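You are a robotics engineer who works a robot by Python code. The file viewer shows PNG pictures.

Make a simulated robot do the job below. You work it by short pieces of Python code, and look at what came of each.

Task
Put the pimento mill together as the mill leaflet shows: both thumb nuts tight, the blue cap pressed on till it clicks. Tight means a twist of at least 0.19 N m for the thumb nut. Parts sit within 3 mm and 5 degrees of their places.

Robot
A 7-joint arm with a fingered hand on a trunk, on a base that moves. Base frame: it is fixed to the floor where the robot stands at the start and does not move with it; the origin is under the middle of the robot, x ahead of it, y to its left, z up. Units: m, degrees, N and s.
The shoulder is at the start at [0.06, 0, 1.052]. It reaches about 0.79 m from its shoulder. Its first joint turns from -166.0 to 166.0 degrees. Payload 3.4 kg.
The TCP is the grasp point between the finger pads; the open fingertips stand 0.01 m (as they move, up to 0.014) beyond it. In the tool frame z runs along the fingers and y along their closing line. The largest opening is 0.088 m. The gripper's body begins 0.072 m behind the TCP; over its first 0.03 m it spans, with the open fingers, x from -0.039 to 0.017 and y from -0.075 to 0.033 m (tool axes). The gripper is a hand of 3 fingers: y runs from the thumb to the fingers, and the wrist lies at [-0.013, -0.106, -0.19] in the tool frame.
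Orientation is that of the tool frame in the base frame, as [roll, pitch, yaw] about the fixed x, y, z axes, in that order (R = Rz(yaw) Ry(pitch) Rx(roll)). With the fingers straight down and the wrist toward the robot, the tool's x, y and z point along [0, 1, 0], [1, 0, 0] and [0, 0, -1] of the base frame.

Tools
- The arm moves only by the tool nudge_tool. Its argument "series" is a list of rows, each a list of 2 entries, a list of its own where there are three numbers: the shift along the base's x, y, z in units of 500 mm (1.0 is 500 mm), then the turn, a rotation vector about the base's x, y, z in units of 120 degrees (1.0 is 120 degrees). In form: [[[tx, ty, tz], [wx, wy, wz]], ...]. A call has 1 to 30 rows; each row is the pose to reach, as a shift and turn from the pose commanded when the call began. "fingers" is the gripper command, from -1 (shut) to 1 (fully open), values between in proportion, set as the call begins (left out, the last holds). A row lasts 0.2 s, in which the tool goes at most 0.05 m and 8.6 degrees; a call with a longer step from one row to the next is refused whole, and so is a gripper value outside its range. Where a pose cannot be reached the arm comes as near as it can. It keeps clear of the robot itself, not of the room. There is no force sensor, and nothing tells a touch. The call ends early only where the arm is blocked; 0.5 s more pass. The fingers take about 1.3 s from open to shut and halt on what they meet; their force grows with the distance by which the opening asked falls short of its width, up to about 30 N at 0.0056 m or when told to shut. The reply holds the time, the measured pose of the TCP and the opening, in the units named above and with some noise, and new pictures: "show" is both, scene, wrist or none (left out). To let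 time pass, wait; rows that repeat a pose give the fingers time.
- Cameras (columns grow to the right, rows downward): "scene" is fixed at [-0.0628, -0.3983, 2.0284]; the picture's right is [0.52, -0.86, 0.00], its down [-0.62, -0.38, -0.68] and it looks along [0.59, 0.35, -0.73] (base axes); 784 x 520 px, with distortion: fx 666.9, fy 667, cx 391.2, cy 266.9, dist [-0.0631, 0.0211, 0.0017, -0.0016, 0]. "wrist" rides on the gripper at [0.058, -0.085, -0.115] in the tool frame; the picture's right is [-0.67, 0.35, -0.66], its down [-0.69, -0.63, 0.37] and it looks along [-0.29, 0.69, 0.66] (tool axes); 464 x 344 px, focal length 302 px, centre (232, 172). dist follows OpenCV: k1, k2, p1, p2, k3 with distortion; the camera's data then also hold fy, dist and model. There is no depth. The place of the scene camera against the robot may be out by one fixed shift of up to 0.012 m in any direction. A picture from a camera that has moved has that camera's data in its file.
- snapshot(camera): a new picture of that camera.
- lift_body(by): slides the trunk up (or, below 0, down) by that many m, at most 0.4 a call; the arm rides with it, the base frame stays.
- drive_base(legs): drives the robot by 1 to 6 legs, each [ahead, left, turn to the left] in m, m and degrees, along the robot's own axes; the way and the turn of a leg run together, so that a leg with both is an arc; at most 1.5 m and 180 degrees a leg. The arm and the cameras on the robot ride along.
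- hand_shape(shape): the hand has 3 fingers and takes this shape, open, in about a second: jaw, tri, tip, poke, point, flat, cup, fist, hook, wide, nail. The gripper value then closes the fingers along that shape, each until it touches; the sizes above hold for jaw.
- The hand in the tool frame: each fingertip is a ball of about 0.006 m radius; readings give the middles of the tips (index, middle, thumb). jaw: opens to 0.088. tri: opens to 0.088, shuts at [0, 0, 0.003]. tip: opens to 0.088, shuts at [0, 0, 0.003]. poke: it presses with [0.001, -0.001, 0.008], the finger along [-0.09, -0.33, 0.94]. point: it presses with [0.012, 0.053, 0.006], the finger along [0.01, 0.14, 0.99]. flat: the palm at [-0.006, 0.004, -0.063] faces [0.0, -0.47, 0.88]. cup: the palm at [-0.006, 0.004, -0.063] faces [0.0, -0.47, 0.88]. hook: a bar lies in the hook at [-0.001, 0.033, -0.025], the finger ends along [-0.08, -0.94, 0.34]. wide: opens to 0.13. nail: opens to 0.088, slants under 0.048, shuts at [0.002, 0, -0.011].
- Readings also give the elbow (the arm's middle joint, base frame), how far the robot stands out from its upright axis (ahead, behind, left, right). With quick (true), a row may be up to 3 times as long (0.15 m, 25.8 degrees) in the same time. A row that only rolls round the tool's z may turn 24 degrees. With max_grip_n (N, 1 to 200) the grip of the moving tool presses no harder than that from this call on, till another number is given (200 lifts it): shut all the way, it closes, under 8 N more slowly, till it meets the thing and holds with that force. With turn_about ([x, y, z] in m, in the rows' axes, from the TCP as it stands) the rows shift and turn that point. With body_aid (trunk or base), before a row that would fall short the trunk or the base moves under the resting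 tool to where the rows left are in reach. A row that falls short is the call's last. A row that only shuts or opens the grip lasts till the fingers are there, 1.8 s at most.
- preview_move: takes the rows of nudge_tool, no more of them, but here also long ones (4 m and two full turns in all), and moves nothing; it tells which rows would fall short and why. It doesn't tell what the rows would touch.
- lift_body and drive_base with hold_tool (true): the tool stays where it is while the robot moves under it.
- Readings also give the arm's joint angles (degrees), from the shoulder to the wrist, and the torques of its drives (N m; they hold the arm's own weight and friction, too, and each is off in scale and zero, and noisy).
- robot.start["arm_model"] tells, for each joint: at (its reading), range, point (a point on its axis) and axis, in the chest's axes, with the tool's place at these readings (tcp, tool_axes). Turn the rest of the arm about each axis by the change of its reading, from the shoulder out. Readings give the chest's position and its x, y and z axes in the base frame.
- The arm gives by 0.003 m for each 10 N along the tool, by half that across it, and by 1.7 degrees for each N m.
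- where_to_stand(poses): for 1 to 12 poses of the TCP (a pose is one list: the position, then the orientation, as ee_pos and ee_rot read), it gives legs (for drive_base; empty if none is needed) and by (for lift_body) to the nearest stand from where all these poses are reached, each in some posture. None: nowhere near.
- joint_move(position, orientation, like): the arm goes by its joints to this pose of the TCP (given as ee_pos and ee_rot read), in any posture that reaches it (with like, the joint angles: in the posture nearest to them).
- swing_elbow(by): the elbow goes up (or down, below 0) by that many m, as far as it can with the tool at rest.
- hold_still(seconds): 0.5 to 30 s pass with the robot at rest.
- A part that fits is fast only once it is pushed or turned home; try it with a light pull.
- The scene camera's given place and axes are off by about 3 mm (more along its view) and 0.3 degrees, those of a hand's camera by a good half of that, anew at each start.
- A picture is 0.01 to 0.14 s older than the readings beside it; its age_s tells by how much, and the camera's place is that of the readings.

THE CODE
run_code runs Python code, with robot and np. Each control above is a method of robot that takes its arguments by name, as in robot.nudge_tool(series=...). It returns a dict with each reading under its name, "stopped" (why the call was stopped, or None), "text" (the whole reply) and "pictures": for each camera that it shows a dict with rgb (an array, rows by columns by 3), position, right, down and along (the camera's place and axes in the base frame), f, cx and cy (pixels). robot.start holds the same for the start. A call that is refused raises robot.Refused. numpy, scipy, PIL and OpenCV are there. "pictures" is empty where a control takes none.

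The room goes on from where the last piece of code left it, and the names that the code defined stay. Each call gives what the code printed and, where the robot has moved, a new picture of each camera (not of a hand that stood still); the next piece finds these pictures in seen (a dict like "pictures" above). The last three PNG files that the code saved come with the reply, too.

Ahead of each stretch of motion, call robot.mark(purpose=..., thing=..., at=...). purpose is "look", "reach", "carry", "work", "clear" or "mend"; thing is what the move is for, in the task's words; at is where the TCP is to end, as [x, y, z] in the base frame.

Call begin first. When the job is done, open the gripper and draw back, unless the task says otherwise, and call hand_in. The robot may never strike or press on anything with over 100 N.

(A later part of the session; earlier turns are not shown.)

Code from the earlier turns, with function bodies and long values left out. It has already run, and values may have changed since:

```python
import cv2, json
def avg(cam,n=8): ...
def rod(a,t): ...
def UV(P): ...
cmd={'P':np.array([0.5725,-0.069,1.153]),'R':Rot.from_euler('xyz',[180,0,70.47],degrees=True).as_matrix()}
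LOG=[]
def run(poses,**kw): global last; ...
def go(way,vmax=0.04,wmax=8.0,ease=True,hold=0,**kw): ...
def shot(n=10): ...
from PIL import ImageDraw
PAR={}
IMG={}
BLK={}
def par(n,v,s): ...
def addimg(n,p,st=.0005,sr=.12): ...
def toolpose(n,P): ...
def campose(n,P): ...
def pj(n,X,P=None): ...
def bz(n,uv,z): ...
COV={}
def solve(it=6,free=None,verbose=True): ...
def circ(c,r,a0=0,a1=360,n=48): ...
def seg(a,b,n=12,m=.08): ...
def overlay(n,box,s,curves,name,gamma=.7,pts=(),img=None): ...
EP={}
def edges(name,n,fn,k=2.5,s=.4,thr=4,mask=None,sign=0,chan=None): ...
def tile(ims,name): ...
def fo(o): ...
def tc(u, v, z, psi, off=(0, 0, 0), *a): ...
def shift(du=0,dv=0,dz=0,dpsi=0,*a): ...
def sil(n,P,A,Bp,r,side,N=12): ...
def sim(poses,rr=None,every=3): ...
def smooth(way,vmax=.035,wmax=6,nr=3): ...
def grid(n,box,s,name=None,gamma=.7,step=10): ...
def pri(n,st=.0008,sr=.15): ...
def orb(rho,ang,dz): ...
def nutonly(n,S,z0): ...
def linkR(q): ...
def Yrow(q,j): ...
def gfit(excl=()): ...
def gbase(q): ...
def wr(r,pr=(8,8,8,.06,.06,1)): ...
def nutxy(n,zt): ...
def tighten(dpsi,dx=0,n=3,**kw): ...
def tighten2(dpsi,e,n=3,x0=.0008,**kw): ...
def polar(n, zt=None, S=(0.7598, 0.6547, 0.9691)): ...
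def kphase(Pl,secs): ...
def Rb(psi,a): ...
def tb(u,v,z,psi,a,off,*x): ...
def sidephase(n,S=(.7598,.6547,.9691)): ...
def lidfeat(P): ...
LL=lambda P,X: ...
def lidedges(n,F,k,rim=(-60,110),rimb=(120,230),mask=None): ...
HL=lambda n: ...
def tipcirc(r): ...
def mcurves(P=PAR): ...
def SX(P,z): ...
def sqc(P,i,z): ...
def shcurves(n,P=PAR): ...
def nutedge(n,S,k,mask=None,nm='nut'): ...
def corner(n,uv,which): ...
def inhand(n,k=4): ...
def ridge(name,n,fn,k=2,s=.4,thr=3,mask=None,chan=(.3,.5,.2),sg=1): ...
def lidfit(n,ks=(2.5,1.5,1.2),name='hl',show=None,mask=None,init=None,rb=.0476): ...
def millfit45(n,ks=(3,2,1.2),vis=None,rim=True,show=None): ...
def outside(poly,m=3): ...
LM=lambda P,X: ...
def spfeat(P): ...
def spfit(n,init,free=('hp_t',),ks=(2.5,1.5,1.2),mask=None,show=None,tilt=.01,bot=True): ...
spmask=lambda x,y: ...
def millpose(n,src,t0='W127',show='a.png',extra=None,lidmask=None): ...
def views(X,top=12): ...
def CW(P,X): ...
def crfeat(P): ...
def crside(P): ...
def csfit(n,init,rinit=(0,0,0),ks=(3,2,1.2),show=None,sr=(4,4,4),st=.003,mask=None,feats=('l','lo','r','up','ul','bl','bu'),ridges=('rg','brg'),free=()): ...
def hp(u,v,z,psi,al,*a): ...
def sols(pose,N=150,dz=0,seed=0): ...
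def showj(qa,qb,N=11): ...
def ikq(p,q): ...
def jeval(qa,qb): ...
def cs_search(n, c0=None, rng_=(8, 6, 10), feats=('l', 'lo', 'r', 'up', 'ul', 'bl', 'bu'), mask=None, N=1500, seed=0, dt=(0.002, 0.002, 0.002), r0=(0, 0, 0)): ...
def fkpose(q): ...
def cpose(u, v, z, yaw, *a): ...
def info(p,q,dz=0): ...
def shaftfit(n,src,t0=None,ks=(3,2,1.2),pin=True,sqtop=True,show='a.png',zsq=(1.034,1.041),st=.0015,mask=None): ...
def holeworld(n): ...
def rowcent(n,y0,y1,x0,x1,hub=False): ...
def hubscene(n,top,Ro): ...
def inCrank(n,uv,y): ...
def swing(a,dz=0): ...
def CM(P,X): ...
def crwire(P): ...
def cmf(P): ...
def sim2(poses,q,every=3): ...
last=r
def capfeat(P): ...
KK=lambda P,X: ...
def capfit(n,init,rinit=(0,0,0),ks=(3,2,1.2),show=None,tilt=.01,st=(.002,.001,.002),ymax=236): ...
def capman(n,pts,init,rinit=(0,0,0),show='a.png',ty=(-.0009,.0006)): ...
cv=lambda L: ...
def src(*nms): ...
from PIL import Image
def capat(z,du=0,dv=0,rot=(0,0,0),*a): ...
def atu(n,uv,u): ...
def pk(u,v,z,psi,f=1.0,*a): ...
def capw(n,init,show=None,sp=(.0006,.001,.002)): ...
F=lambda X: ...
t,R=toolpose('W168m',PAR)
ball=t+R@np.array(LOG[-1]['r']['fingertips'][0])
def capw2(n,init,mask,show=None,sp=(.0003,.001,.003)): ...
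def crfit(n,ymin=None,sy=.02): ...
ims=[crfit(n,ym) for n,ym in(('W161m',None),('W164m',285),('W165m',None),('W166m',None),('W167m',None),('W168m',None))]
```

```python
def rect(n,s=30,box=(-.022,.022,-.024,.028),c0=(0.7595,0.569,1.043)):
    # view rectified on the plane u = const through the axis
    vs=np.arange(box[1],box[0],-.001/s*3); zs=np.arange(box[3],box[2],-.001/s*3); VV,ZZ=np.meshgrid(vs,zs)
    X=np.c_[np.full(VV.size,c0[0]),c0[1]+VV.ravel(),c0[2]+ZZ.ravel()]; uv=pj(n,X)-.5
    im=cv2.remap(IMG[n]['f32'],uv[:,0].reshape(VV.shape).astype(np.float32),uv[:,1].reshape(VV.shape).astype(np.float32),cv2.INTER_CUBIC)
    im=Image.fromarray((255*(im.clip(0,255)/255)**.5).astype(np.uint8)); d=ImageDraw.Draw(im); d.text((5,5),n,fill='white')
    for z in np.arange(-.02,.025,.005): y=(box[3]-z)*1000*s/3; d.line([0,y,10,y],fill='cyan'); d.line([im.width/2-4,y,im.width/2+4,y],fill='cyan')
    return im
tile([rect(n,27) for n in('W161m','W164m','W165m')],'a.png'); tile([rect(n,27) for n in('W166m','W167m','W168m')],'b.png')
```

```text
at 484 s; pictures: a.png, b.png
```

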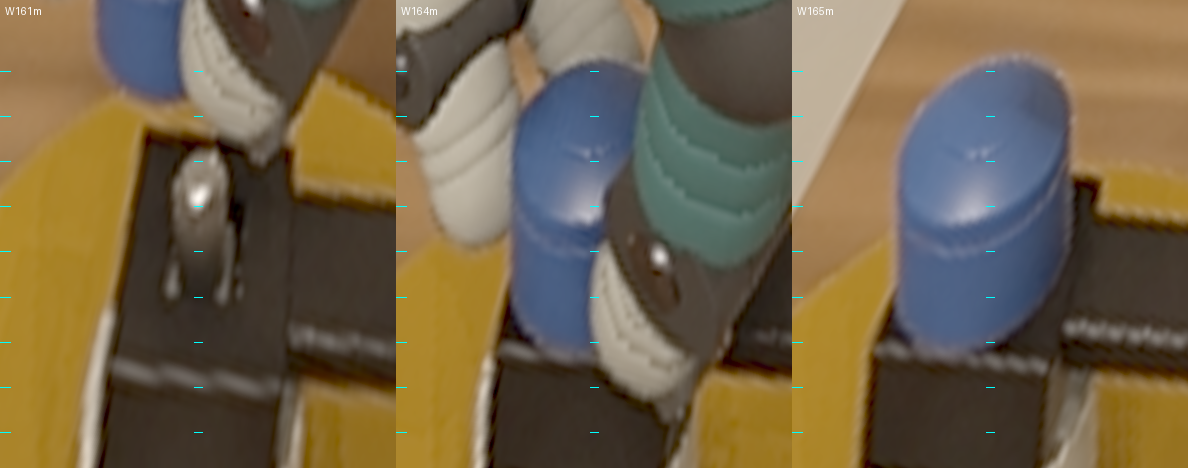

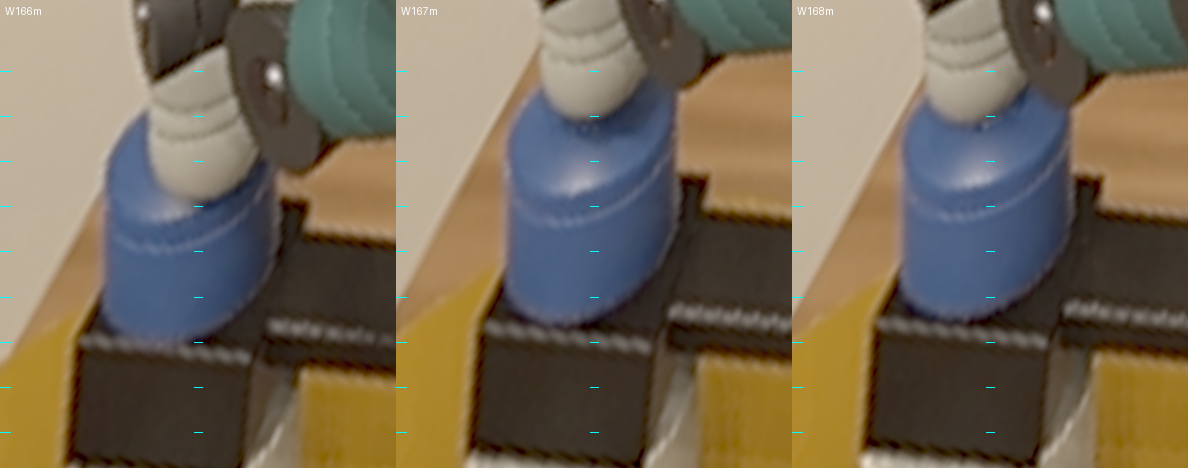

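```python
r=go([shift(-.0003,-.0004,-.006,0,.002)],ease=False,hold=1); print(r['fingertips']); w1=wr(r,(15,15,40,.06,.06,1))
addimg('W169',shot(6)); pri('W169')
e=UV(np.array(r['ee_pos'])-cmd['P']); par('t_tmp',e+[-.0012,.0008,-.0018],1)
millpose('W169m','W169',t0='tmp',show=None,extra=lambda x,y:(x<150 or y<215) and x<170)
t,R=toolpose('W169m',PAR); ball=t+R@np.array(LOG[-1]['r']['fingertips'][0]); print('ball',ball.round(4))
capw2('W169m',(0.7592,0.569,1.044),lambda x,y:x<196 or y>250); crfit('W169m')
tile([rect(n,27) for n in('W167m','W168m','W169m')],'b.png')
```

```text
t 485.1 cmd [0.7641 0.5671 1.0529] psi 44.4 err mm [-3.3  0.2 13.7] deg [ 0.56 -0.63 -0.33] open 0.0 
   q [36.5, 11.0, 43.7, 104.3, 49.5, 36.6, -72.1] tau [0.94, 3.6, -2.68, 6.72, -3.04, -0.19, -0.44] chest z 1.0511
[[0.0022, 0.001, 0.0027], [-0.0076, -0.0031, -0.039], [0.0051, -0.0018, -0.0359]]
   applied F [  3.7  -1.3 -32.9] Mz -0.07 +- 0.09
rms 1.03 96
W169m t [-3.27  1.58 11.58] [0.21 0.18 0.35] r [ 0.59 -0.75 -0.7 ]
rms 0.71 106
W169m t [-4.04  0.79 13.27] [0.21 0.19 0.32] r [ 0.63 -0.88 -0.8 ]
ball [0.7596 0.5707 1.064 ]
W169m cap bottom [0.7596 0.5696 1.0451] [0.27 0.13 0.3 ]
W169m [0.7601 0.5689 1.0434] [89.8 -6.6  0.1] [0.48 0.28 0.54] [0.8 0.9 0.5]
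at 485 s; pictures: scene, wrist, b.png
```

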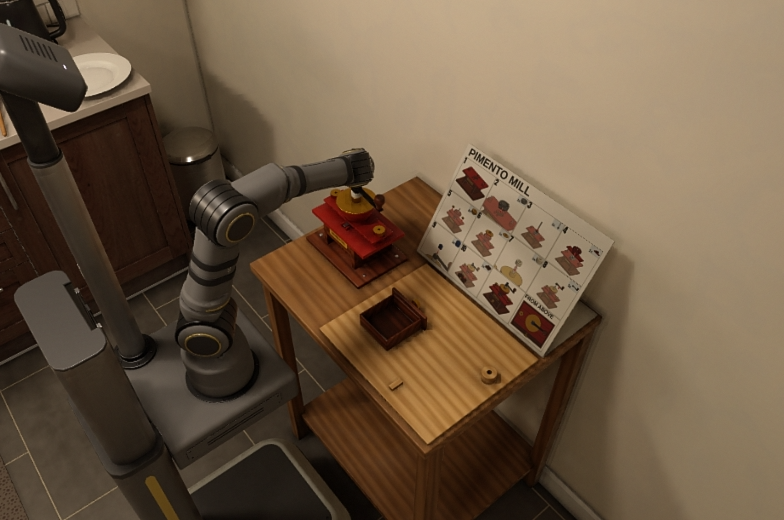

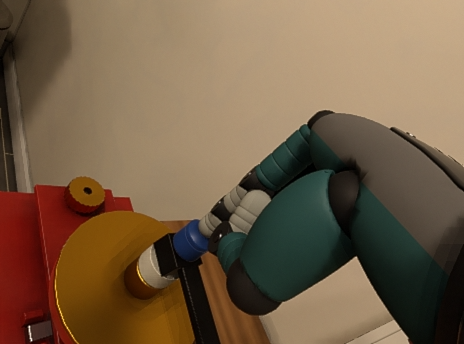

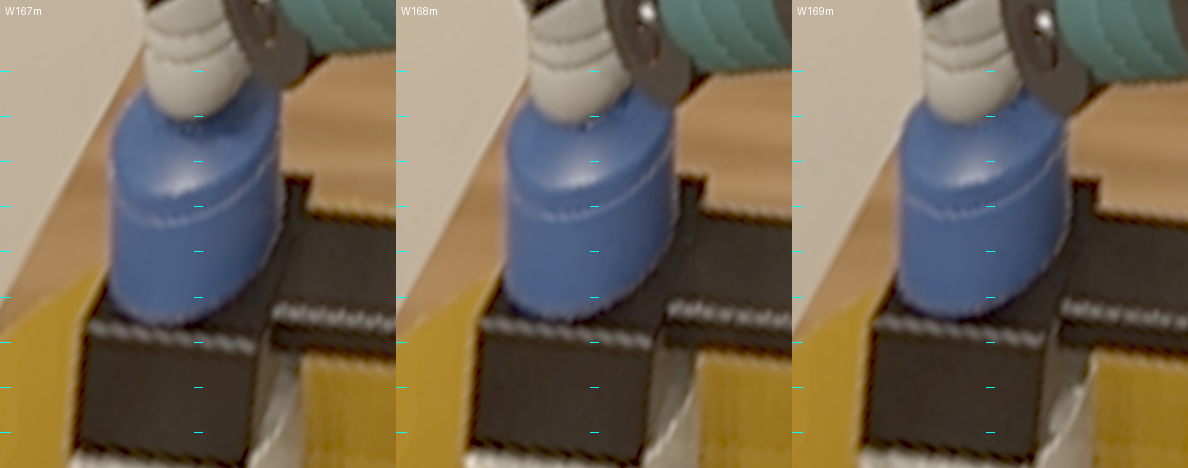

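```python
r=go([shift(-.0004,-.0005,-.006,0,.002)],ease=False,hold=1); print(r['fingertips']); w1=wr(r,(15,15,60,.06,.06,1))
addimg('W170',shot(6)); pri('W170')
e=UV(np.array(r['ee_pos'])-cmd['P']); par('t_tmp',e+[-.0008,.0007,-.0008],1); par('r_tmp',np.radians([.8,-1.0,-.9]),1)
millpose('W170m','W170',t0='tmp',show=None,extra=lambda x,y:(x<150 or y<215) and x<170)
t,R=toolpose('W170m',PAR); ball=t+R@np.array(LOG[-1]['r']['fingertips'][0]); print('ball',ball.round(4))
capw2('W170m',(0.7592,0.569,1.044),lambda x,y:x<196 or y>250); crfit('W170m')
tile([rect(n,27) for n in('W168m','W169m','W170m')],'b.png')
```

```text
t 486.3 cmd [0.7637 0.5666 1.0469] psi 44.4 err mm [-2.8  0.7 19.9] deg [ 0.91 -0.84 -0.26] open 0.0 
   q [36.7, 11.2, 43.9, 104.4, 50.1, 36.3, -72.9] tau [1.55, 7.29, -4.16, 12.35, -4.46, 0.11, -0.73] chest z 1.0523
[[0.0022, 0.001, 0.0027], [-0.0076, -0.0031, -0.039], [0.0051, -0.0018, -0.0359]]
   applied F [  3.7  -2.3 -46. ] Mz 0.08 +- 0.09
rms 0.75 107
W170m t [-3.56  1.11 19.33] [0.21 0.2  0.33] r [ 0.9  -1.19 -0.96]
rms 0.64 106
W170m t [-3.61  0.83 19.63] [0.21 0.19 0.32] r [ 0.93 -1.11 -0.99]
ball [0.7597 0.5703 1.0644]
W170m cap bottom [0.7594 0.5692 1.0454] [0.27 0.13 0.3 ]
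W170m [0.76   0.5686 1.0436] [89.6 -6.9 -0.1] [0.48 0.28 0.53] [0.8 0.9 0.5]
at 486 s; pictures: scene, wrist, b.png
```

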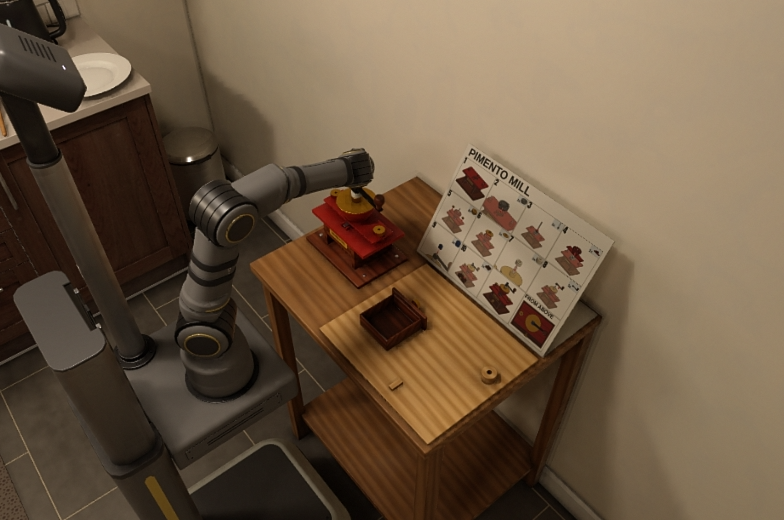

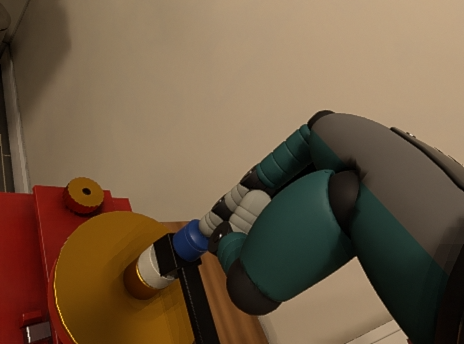

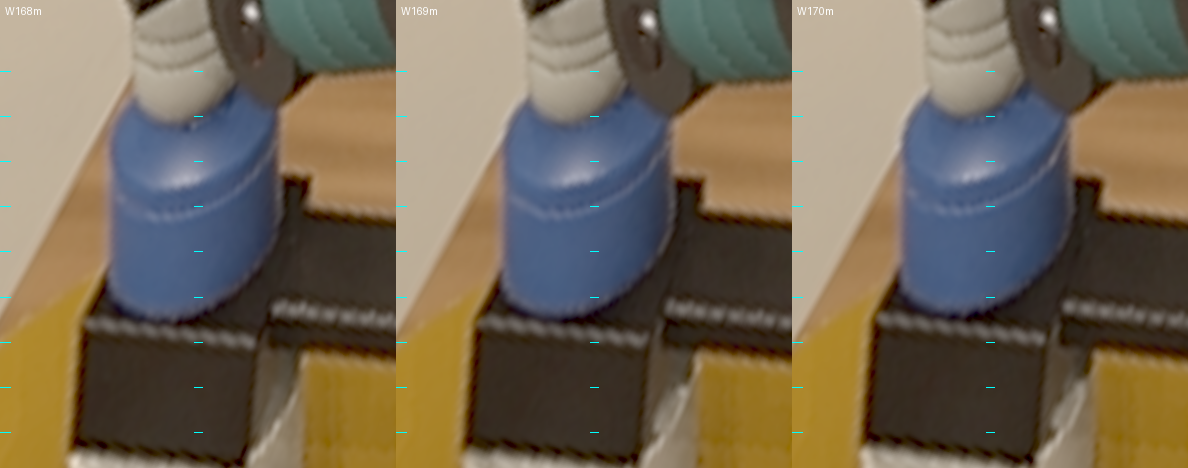

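```python
tgt=tc(0.7615,0.5688,1.088,45,(0,0,0))
ps=smooth([shift(0,0,.026,0,.012),tgt],vmax=.015,wmax=5,nr=2); sim(ps)
robot.mark(purpose='clear',thing='blue cap',at=[float(x) for x in tgt[0]])
r=run(ps); print(r['fingertips'])
addimg('W171',shot(8)); pri('W171')
addimg('S171',avg('scene',10))
millpose('W171m','W171',t0='W161m',show='a.png',extra=lambda x,y:(x<150 or y<225) and x<190)
capw2('W171m',(0.7592,0.569,1.044),lambda x,y:x<196 or y>250); im=crfit('W171m')
tile([rect(n,27) for n in('W161m','W171m')]+[im],'b.png')
print([n for n in IMG if not n.startswith('W')])
```

```text
2 [ 35.  12.  43. 103.  47.  37. -70.] True elbow [0.376 0.393 1.303] wrist [0.674 0.441 1.221]
5 [ 24.  13.  37.  92.  22.  45. -46.] True elbow [0.387 0.402 1.3  ] wrist [0.689 0.472 1.265]
7 [ 20.  15.  36.  88.  14.  49. -39.] True elbow [0.394 0.405 1.298] wrist [0.696 0.485 1.278]
t 488.4 cmd [0.7615 0.5688 1.088 ] psi 45.0 err mm [-1.2  0.4  0.2] deg [0.14 0.   0.2 ] open 0.0 
   q [21.5, 13.9, 36.5, 88.7, 14.8, 49.3, -39.9] tau [-0.02, -8.04, 1.09, -4.63, 0.2, -0.44, 0.07] chest z 1.0516
[[0.0019, -0.0012, 0.0027], [-0.0076, -0.0031, -0.039], [0.0051, -0.0018, -0.0359]]
rms 1.2 146
W171m t [-2.75  1.33 -2.79] [0.21 0.19 0.32] r [ 0.17 -1.18 -0.38]
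rms 0.94 135
W171m t [-3.23  1.44 -3.38] [0.22 0.18 0.32] r [ 0.25 -1.42 -0.23]
W171m cap bottom [0.7588 0.5695 1.044 ] [0.25 0.07 0.37]
W171m [0.7599 0.5686 1.0423] [90.4 -6.9  5.8] [0.47 0.18 0.8 ] [0.8 1.2 0.6]
['S0', 'S8', 'S9', 'S10', 'S14', 'S15', 'S18', 'S19', 'S23', 'S27', 'S28', 'S29', 'S30', 'S32', 'S33', 'S35', 'S47', 'S54', 'S55', 'S57', 'S60', 'S64', 'S110', 'S132', 'S141', 'S149', 'S151', 'S152', 'S153', 'S154', 'S155', 'S157', 'S171']
at 488 s; pictures: scene, wrist, a.png, b.png
```

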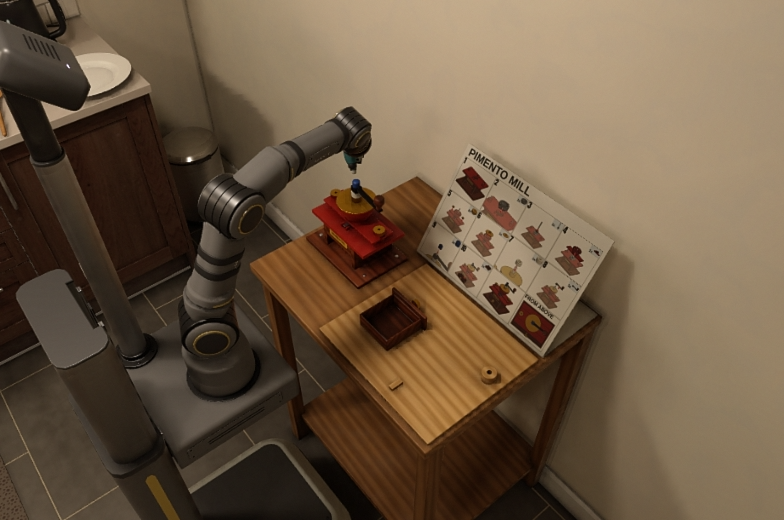

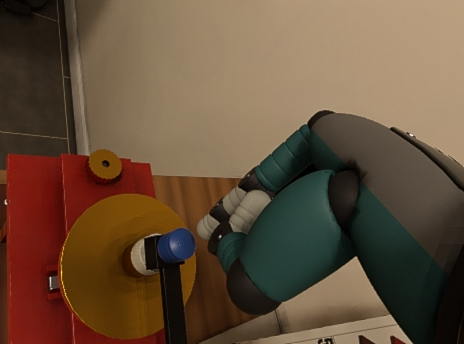

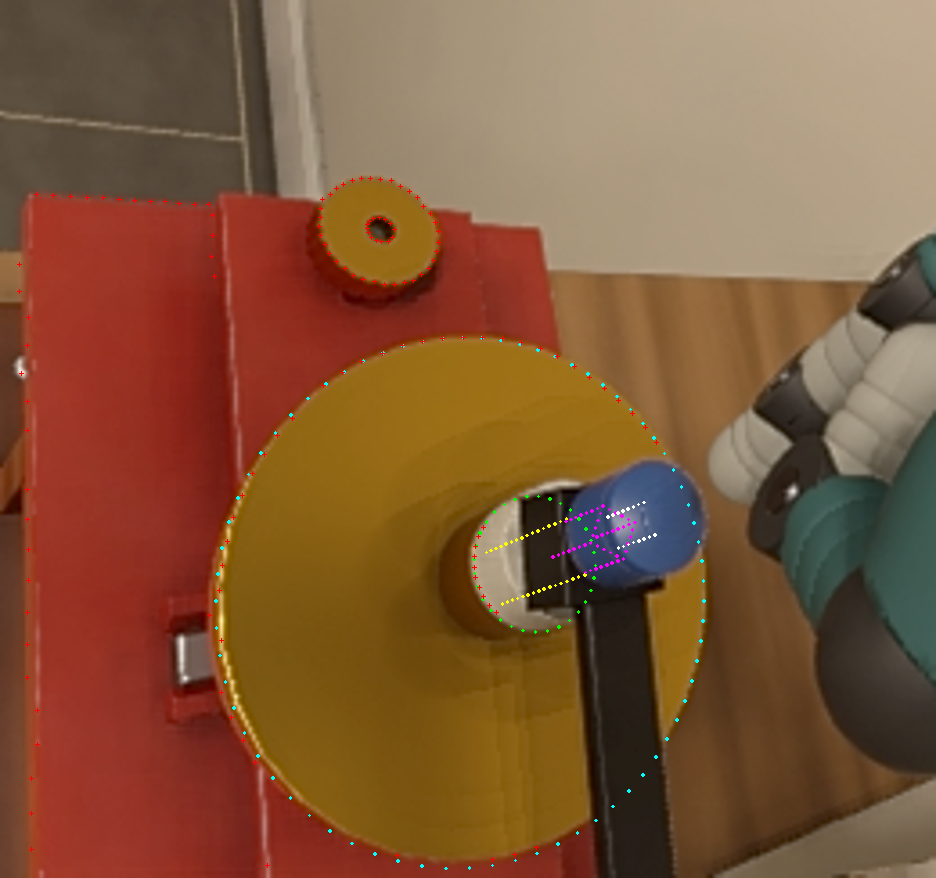

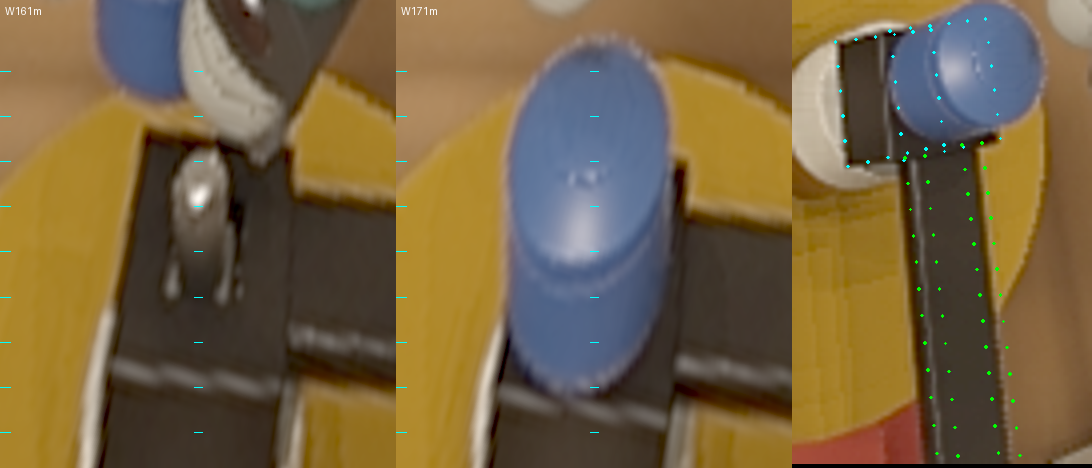

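```python
par('t_tmp',[-.0018,.0008,-.0018],1); par('r_tmp',np.radians([.2,-.55,.1]),1)
millpose('W171m','W171',t0='tmp',show='a.png',extra=lambda x,y:(x<150 or y<225) and x<190)
capw2('W171m',(0.7592,0.569,1.044),None); im=crfit('W171m')
tile([rect(n,27) for n in('W161m','W171m')]+[im],'b.png')
for uv in [(440,255),(466,277),(498,300),(534,322)]:
    a=bz('S171',uv,1.0); b=bz('S171',uv,.85); d=b-a; X=a+d*(0.89-a[0])/d[0]; print(uv,X.round(3),views(X,8))
```

```text
rms 0.88 249
W171m t [-3.8   1.27 -2.29] [0.17 0.07 0.19] r [ 0.12 -1.3  -0.2 ]
rms 0.78 238
W171m t [-3.7   1.31 -2.28] [0.17 0.07 0.19] r [ 0.1  -1.16 -0.29]
W171m cap bottom [0.7586 0.5693 1.0444] [0.25 0.07 0.37]
W171m [0.7601 0.5687 1.042 ] [90.5 -6.9  6.4] [0.48 0.18 0.83] [0.8 1.2 0.7]
(440, 255) [0.89  0.411 0.861] [(0.231, 'W51', [107, 41]), (0.233, 'W49', [134, 9]), (0.235, 'W37', [135, 48]), (0.236, 'W48', [133, 8]), (0.239, 'W34', [136, 48]), (0.24, 'W52', [97, 59]), (0.241, 'W40', [150, 27]), (0.241, 'W42', [157, 26])]
(466, 277) [0.89  0.319 0.859] [(0.236, 'W49', [232, 108]), (0.236, 'W51', [207, 136]), (0.237, 'W37', [225, 143]), (0.239, 'W48', [230, 106]), (0.24, 'W34', [225, 143]), (0.245, 'W52', [194, 148]), (0.246, 'W50', [218, 119]), (0.247, 'W43', [230, 134])]
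(498, 300) [0.89  0.214 0.87 ] [(0.205, 'W120', [210, 55]), (0.216, 'W121', [192, 73]), (0.216, 'W122', [192, 73]), (0.216, 'W123', [192, 73]), (0.225, 'W119', [186, 80]), (0.266, 'W25', [274, 55]), (0.269, 'W21', [279, 61]), (0.269, 'W21b', [282, 54])]
(534, 322) [0.89  0.108 0.893] [(0.186, 'W129', [269, 83]), (0.198, 'W128', [245, 103]), (0.31, 'W12', [214, 115]), (0.31, 'W13', [214, 115]), (0.315, 'W16', [210, 116]), (0.315, 'W17', [210, 116]), (0.322, 'W61', [341, 68]), (0.333, 'W45', [412, 304])]
at 488 s; pictures: a.png, b.png
```

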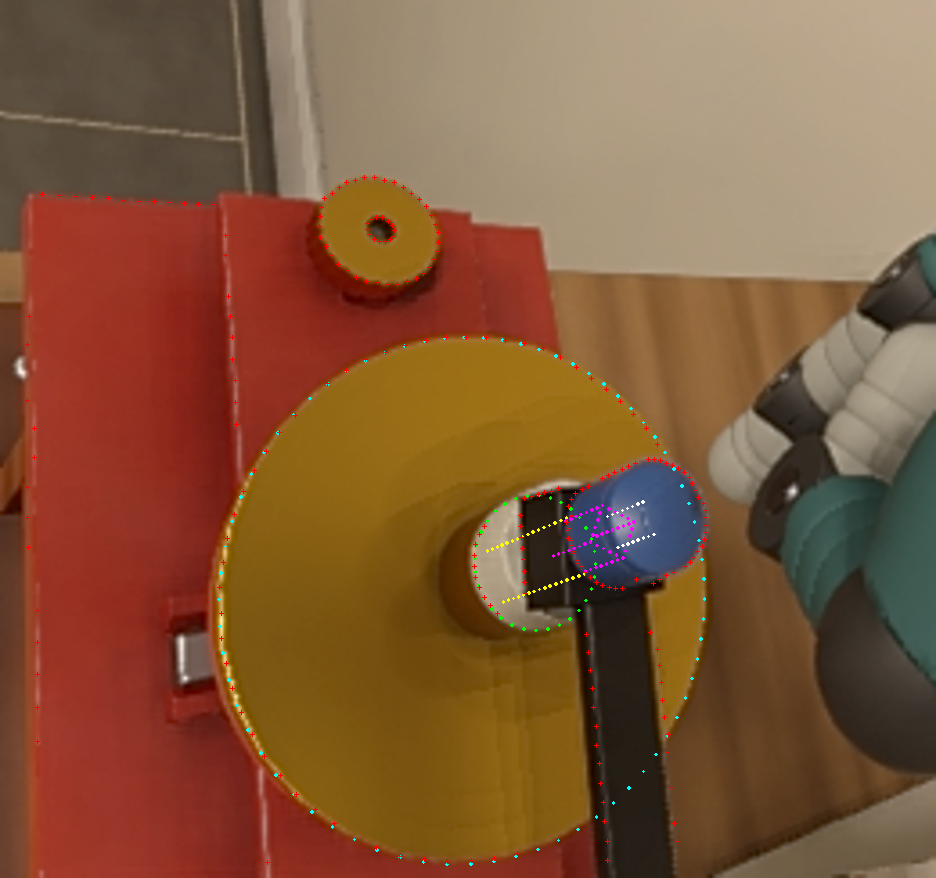

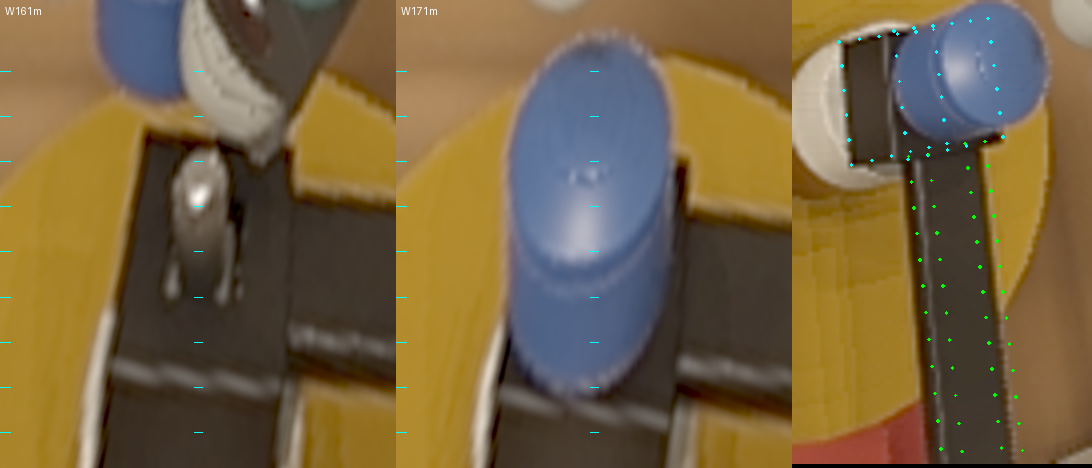

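```python
def dropblk(n,names):
    for k in [k for k in BLK if isinstance(k,tuple) and k[1]==n and k[0] in names]: BLK.pop(k); EP.pop(k,None)
# leaflet plane from the scene picture
print([k for k in PAR if 'leaf' in k or 'lf' in k])
ims=[Image.fromarray(IMG[n]['rgb']).resize((696,516),Image.BICUBIC) for n in('W51','W37')]
tile(ims,'a.png')
ims=[Image.fromarray(IMG[n]['rgb']).resize((696,516),Image.BICUBIC) for n in('W120','W129')]
tile(ims,'b.png')
```

```text
['lf9', 'lfBL']
at 488 s; pictures: a.png, b.png
```

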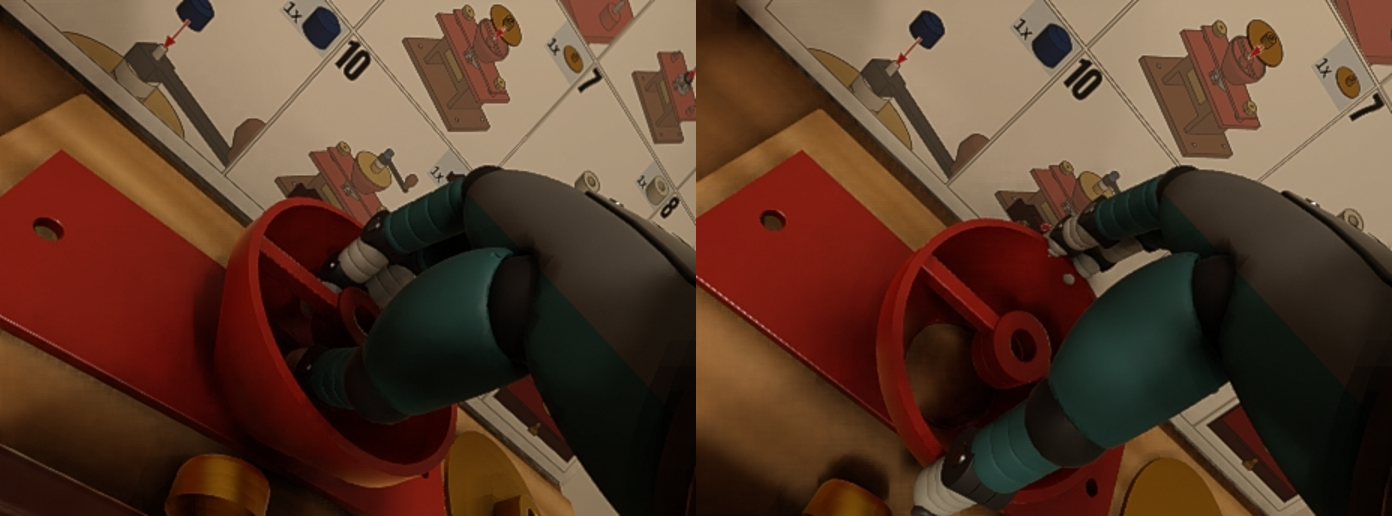

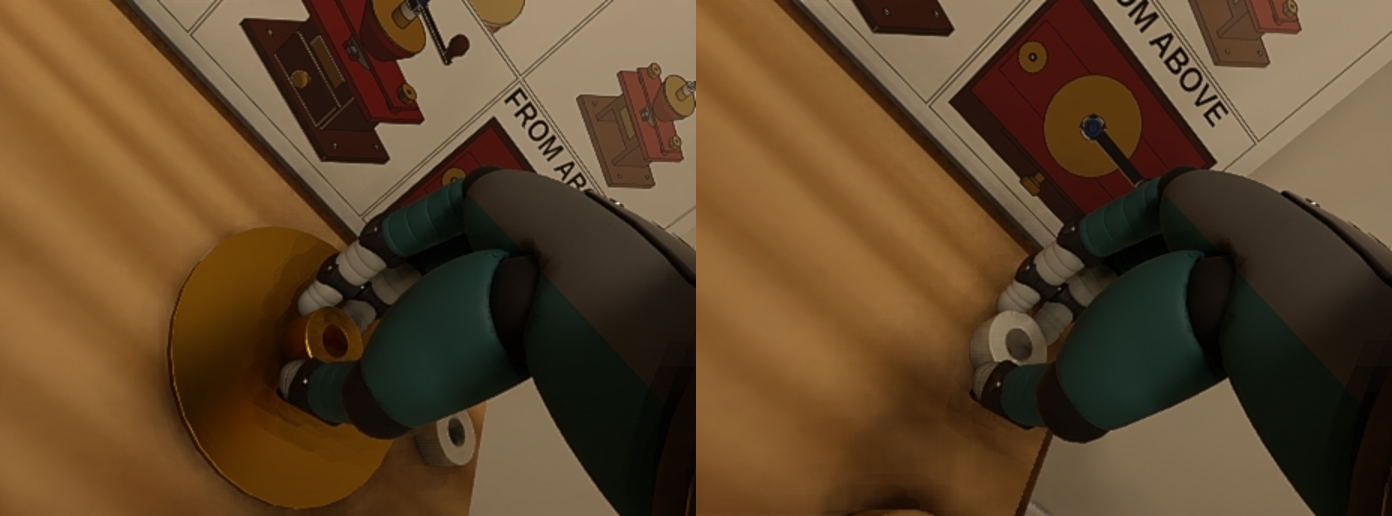

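```python
print(PAR['lf9'],PAR['lfBL'])
BL=PAR['lfBL']; up=PAR['lf9']-BL; up[1]=0; up/=np.linalg.norm(up); print(up)
def lrect(n,v0,v1,h0,h1,s=8):
    vs=np.arange(v0,v1,-.001/s); hs=np.arange(h1,h0,-.001/s); VV,HH=np.meshgrid(vs,hs)
    X=np.c_[BL[0]+up[0]*HH.ravel(),VV.ravel(),BL[2]+up[2]*HH.ravel()]; uv=pj(n,X)-.5
    a=IMG[n].get('f32',IMG[n]['rgb'].astype(np.float32))
    return cv2.remap(a,uv[:,0].reshape(VV.shape).astype(np.float32),uv[:,1].reshape(VV.shape).astype(np.float32),cv2.INTER_CUBIC)
def g8(a,g=.6): return Image.fromarray((255*(a.clip(0,255)/255)**g).astype(np.uint8))
g8(lrect('W51',.46,.27,0,.11,7)).save('a.png'); g8(lrect('W120',.28,.15,0,.11,8)).save('b.png')
```

```text
[0.9167 0.4629 0.9263] [0.8673 0.4599 0.8536]
[0.5623 0.     0.8269]
at 488 s; pictures: a.png, b.png
```

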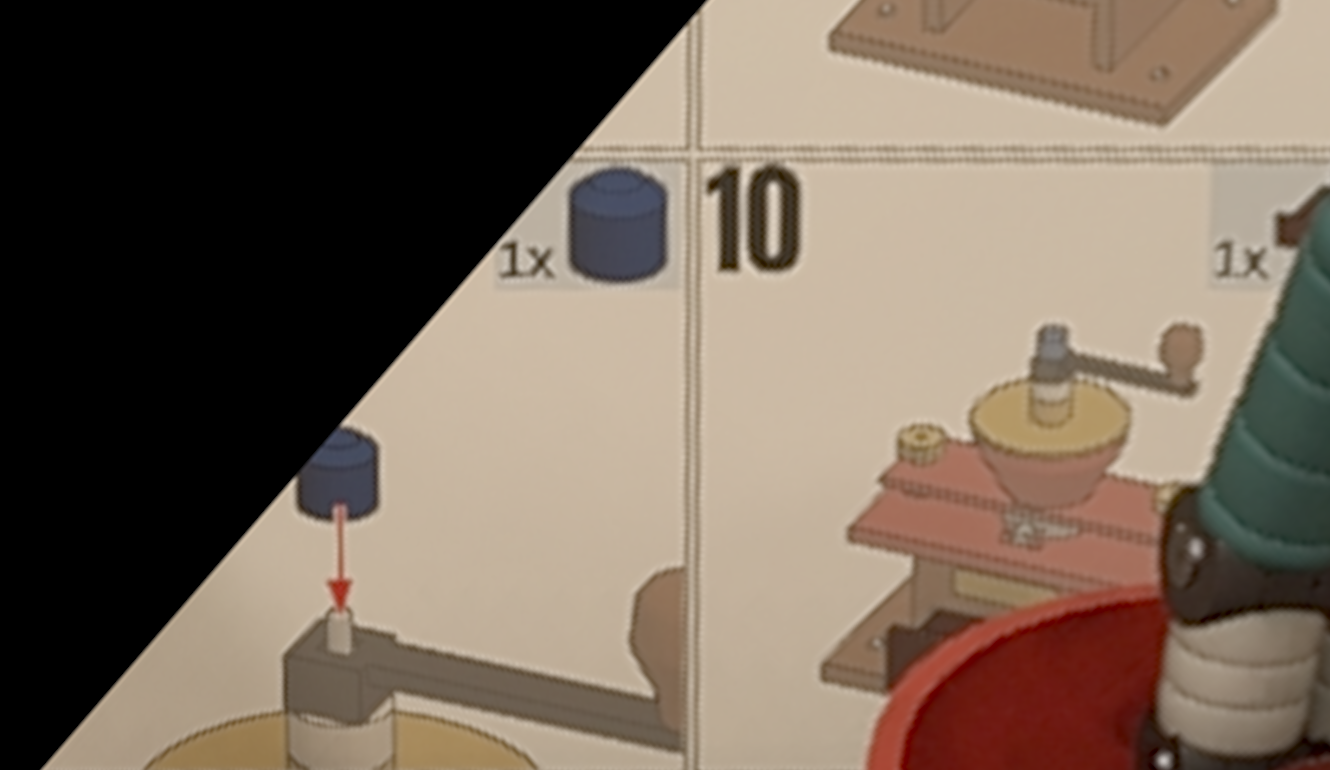

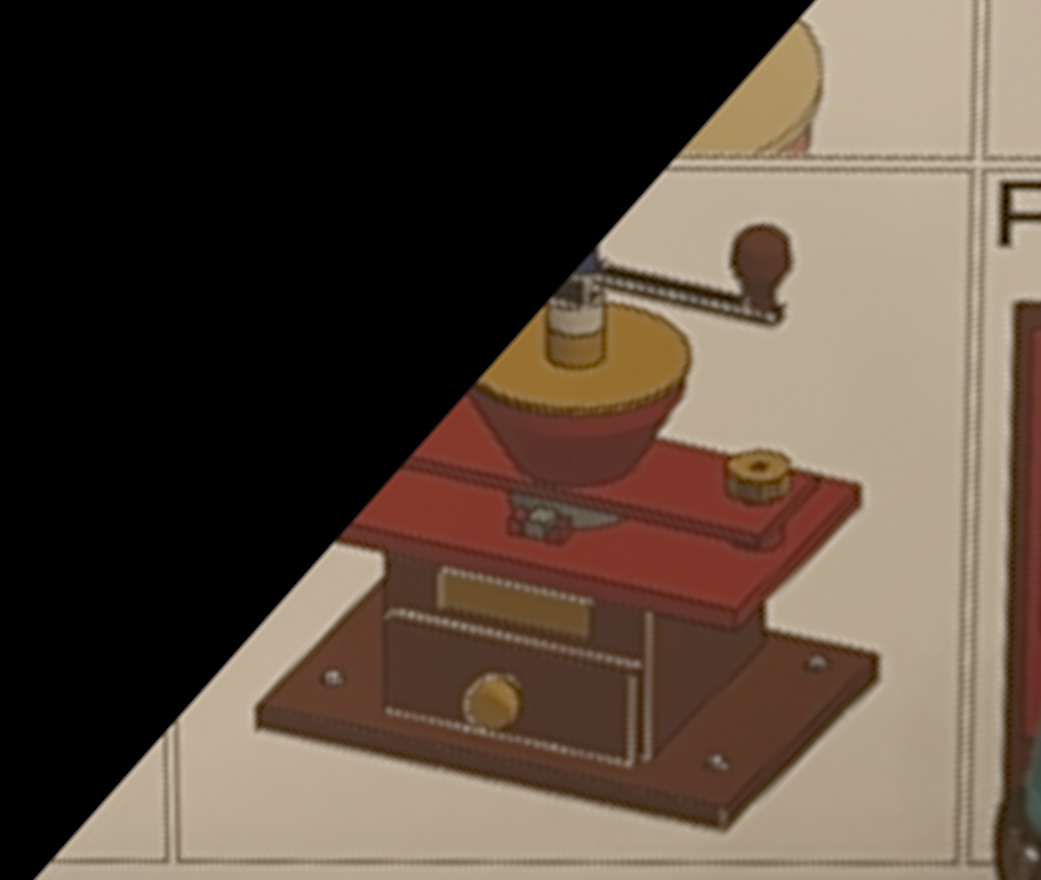

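```python
cands=[n for _,n,_ in views(np.array([BL[0]+up[0]*.058,.31,BL[2]+up[2]*.058]),30)]; print(cands)
ims=[g8(lrect(n,.325,.28,.04,.07,8)) for n in cands[:16]]
o=Image.new('RGB',(360*4,240*4))
for i,m in enumerate(ims): o.paste(m,((i%4)*360,(i//4)*240)); ImageDraw.Draw(o).text(((i%4)*360+3,(i//4)*240+3),cands[i],fill='red')
o.save('a.png')
```

```text
['W37', 'W34', 'W49', 'W48', 'W42', 'W45', 'W40', 'W51', 'W50', 'W43', 'W41', 'W52', 'W53', 'W36', 'W33', 'W47', 'W148', 'W67', 'W5', 'W4', 'W31', 'W32', 'W30', 'W19', 'W11', 'W29', 'W27', 'W9', 'W10', 'W8']
at 488 s; pictures: a.png
```

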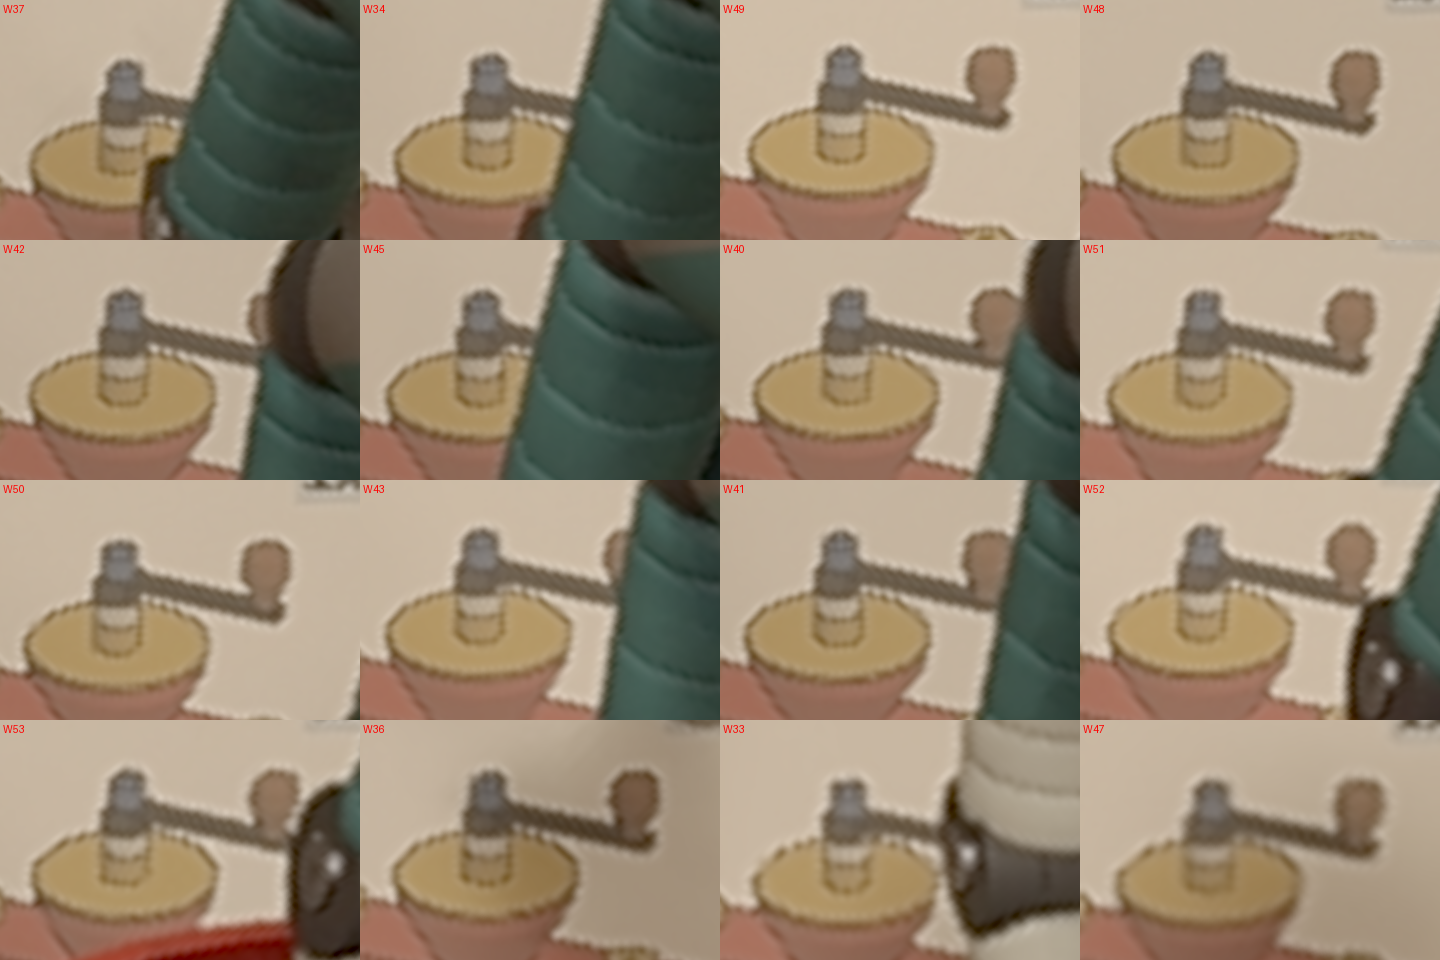

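```python
use=['W49','W48','W42','W40','W51','W50','W43','W41','W52','W53','W36']
S_=16; ref=lrect('W49',.325,.28,.04,.07,S_); rg=ref.mean(2); acc=[]
mask=np.zeros(rg.shape,np.uint8); mask[60:440,40:440]=1
for n in use:
    a=lrect(n,.325,.28,.04,.07,S_); w=np.eye(2,3,dtype=np.float32)
    g=a.mean(2)
    sh,_=cv2.phaseCorrelate(rg[60:440,40:440].astype(np.float64),g[60:440,40:440].astype(np.float64),cv2.createHanningWindow((400,380),cv2.CV_64F)); w[:,2]=sh
    t=rg[60:440,40:440].copy(); w[:,2]+=[40,60]
    try:
        cc,w=cv2.findTransformECC(t,g,w,cv2.MOTION_AFFINE,(3,200,1e-6),None,15)
    except Exception as e: print(n,'fail'); continue
    w[:,2]-=w[:,:2]@[40,60]
    b=cv2.warpAffine(a,w,a.shape[1::-1],flags=cv2.INTER_CUBIC|cv2.WARP_INVERSE_MAP); print(n,round(cc,3)); 
    if cc>.95: acc.append(b/b[60:440,40:440].mean()*ref[60:440,40:440].mean())
m=np.median(acc,0); im=g8(m*1.2,.8).resize((1440,960),Image.BICUBIC); d=ImageDraw.Draw(im)
for y in range(0,960,40): d.line([0,y,12,y],fill='red'); d.text((14,y-5),str(y),fill='red'); d.line([330,y,340,y],fill='red')
im.save('a.png')
```

```text
W49 1.0
W48 0.99
W42 0.99
W40 0.992
W51 0.989
W50 0.99
W43 0.992
W41 0.993
W52 0.989
W53 0.954
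W36 0.912
at 488 s; pictures: a.png
```

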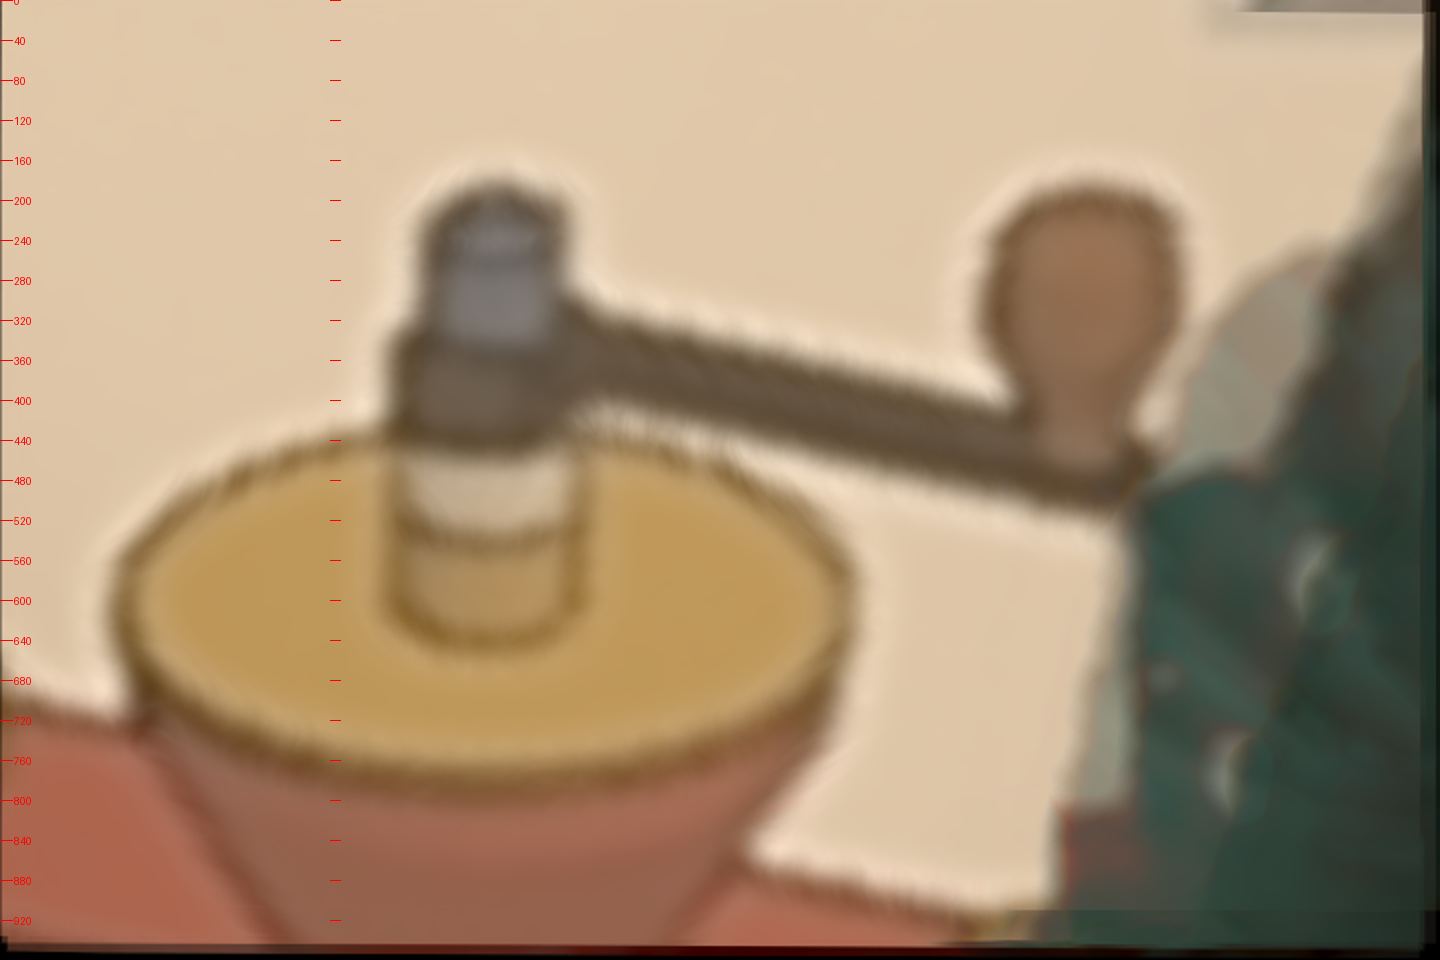

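```python
def hs(shape):
    global last
    r=robot.hand_shape(shape=shape); last=r; LOG.append(dict(P=cmd['P'].copy(),R=cmd['R'].copy(),r={k:v for k,v in r.items() if k!='pictures'})); print(r['fingertips'],r['opening'],r['time_s']); return r
tg=tc(0.7593+.0022,0.5692-.0010,1.0572,45,(-.0004,-.0006,0))
robot.mark(purpose='reach',thing='blue cap',at=[float(x) for x in tg[0]])
hs('tri')
r=go([tg+(.008,)],fingers=fo(.03),max_grip_n=7); print(r['fingertips'],tipcirc(r))
addimg('W172',shot(8)); pri('W172')
par('t_tmp',[-.0022,.0010,-.0012],1); par('r_tmp',np.radians([.15,-.7,-.2]),1)
millpose('W172m','W172',t0='tmp',show='a.png',extra=lambda x,y:(x<160 or y<212) and x<195)
t,R=toolpose('W172m',PAR); print('tips',(t+np.array(r['fingertips'])@R.T).round(4),'centre',(t+R@[-.0004,-.0006,.0027]).round(4))
grid('W172',(130,180,250,290),8,'b.png',.5,5)
```

```text
[[0.0054, 0.0441, 0.0031], [-0.0078, 0.0436, 0.003], [-0.0003, -0.0462, 0.0026]] 0.0765 489.3
t 491.0 cmd [0.7616 0.5689 1.0572] psi 45.0 err mm [-0.5 -0.6  0.1] deg [0.14 0.   0.2 ] open 0.0294 
   q [21.8, 15.0, 36.6, 93.2, 15.7, 44.1, -42.2] tau [0.19, -7.58, 1.12, -5.02, 0.25, -0.36, 0.05] chest z 1.0516
[[0.0068, 0.0208, 0.0033], [-0.0069, 0.0204, 0.0027], [0.0, -0.0179, 0.0018]] (array([0.5, 2. ]), 19.9)
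rms 0.67 144
W172m t [-2.81  0.64 -1.33] [0.14 0.11 0.24] r [ 0.21 -1.09 -0.12]
rms 0.59 140
W172m t [-2.8   0.59 -1.26] [0.14 0.11 0.24] r [ 0.22 -1.06 -0.05]
tips [[0.7688 0.589  1.0529]
 [0.7782 0.579  1.0536]
 [0.7462 0.5569 1.0539]] centre [0.7588 0.5688 1.0532]
at 491 s; pictures: scene, wrist, a.png, b.png
```

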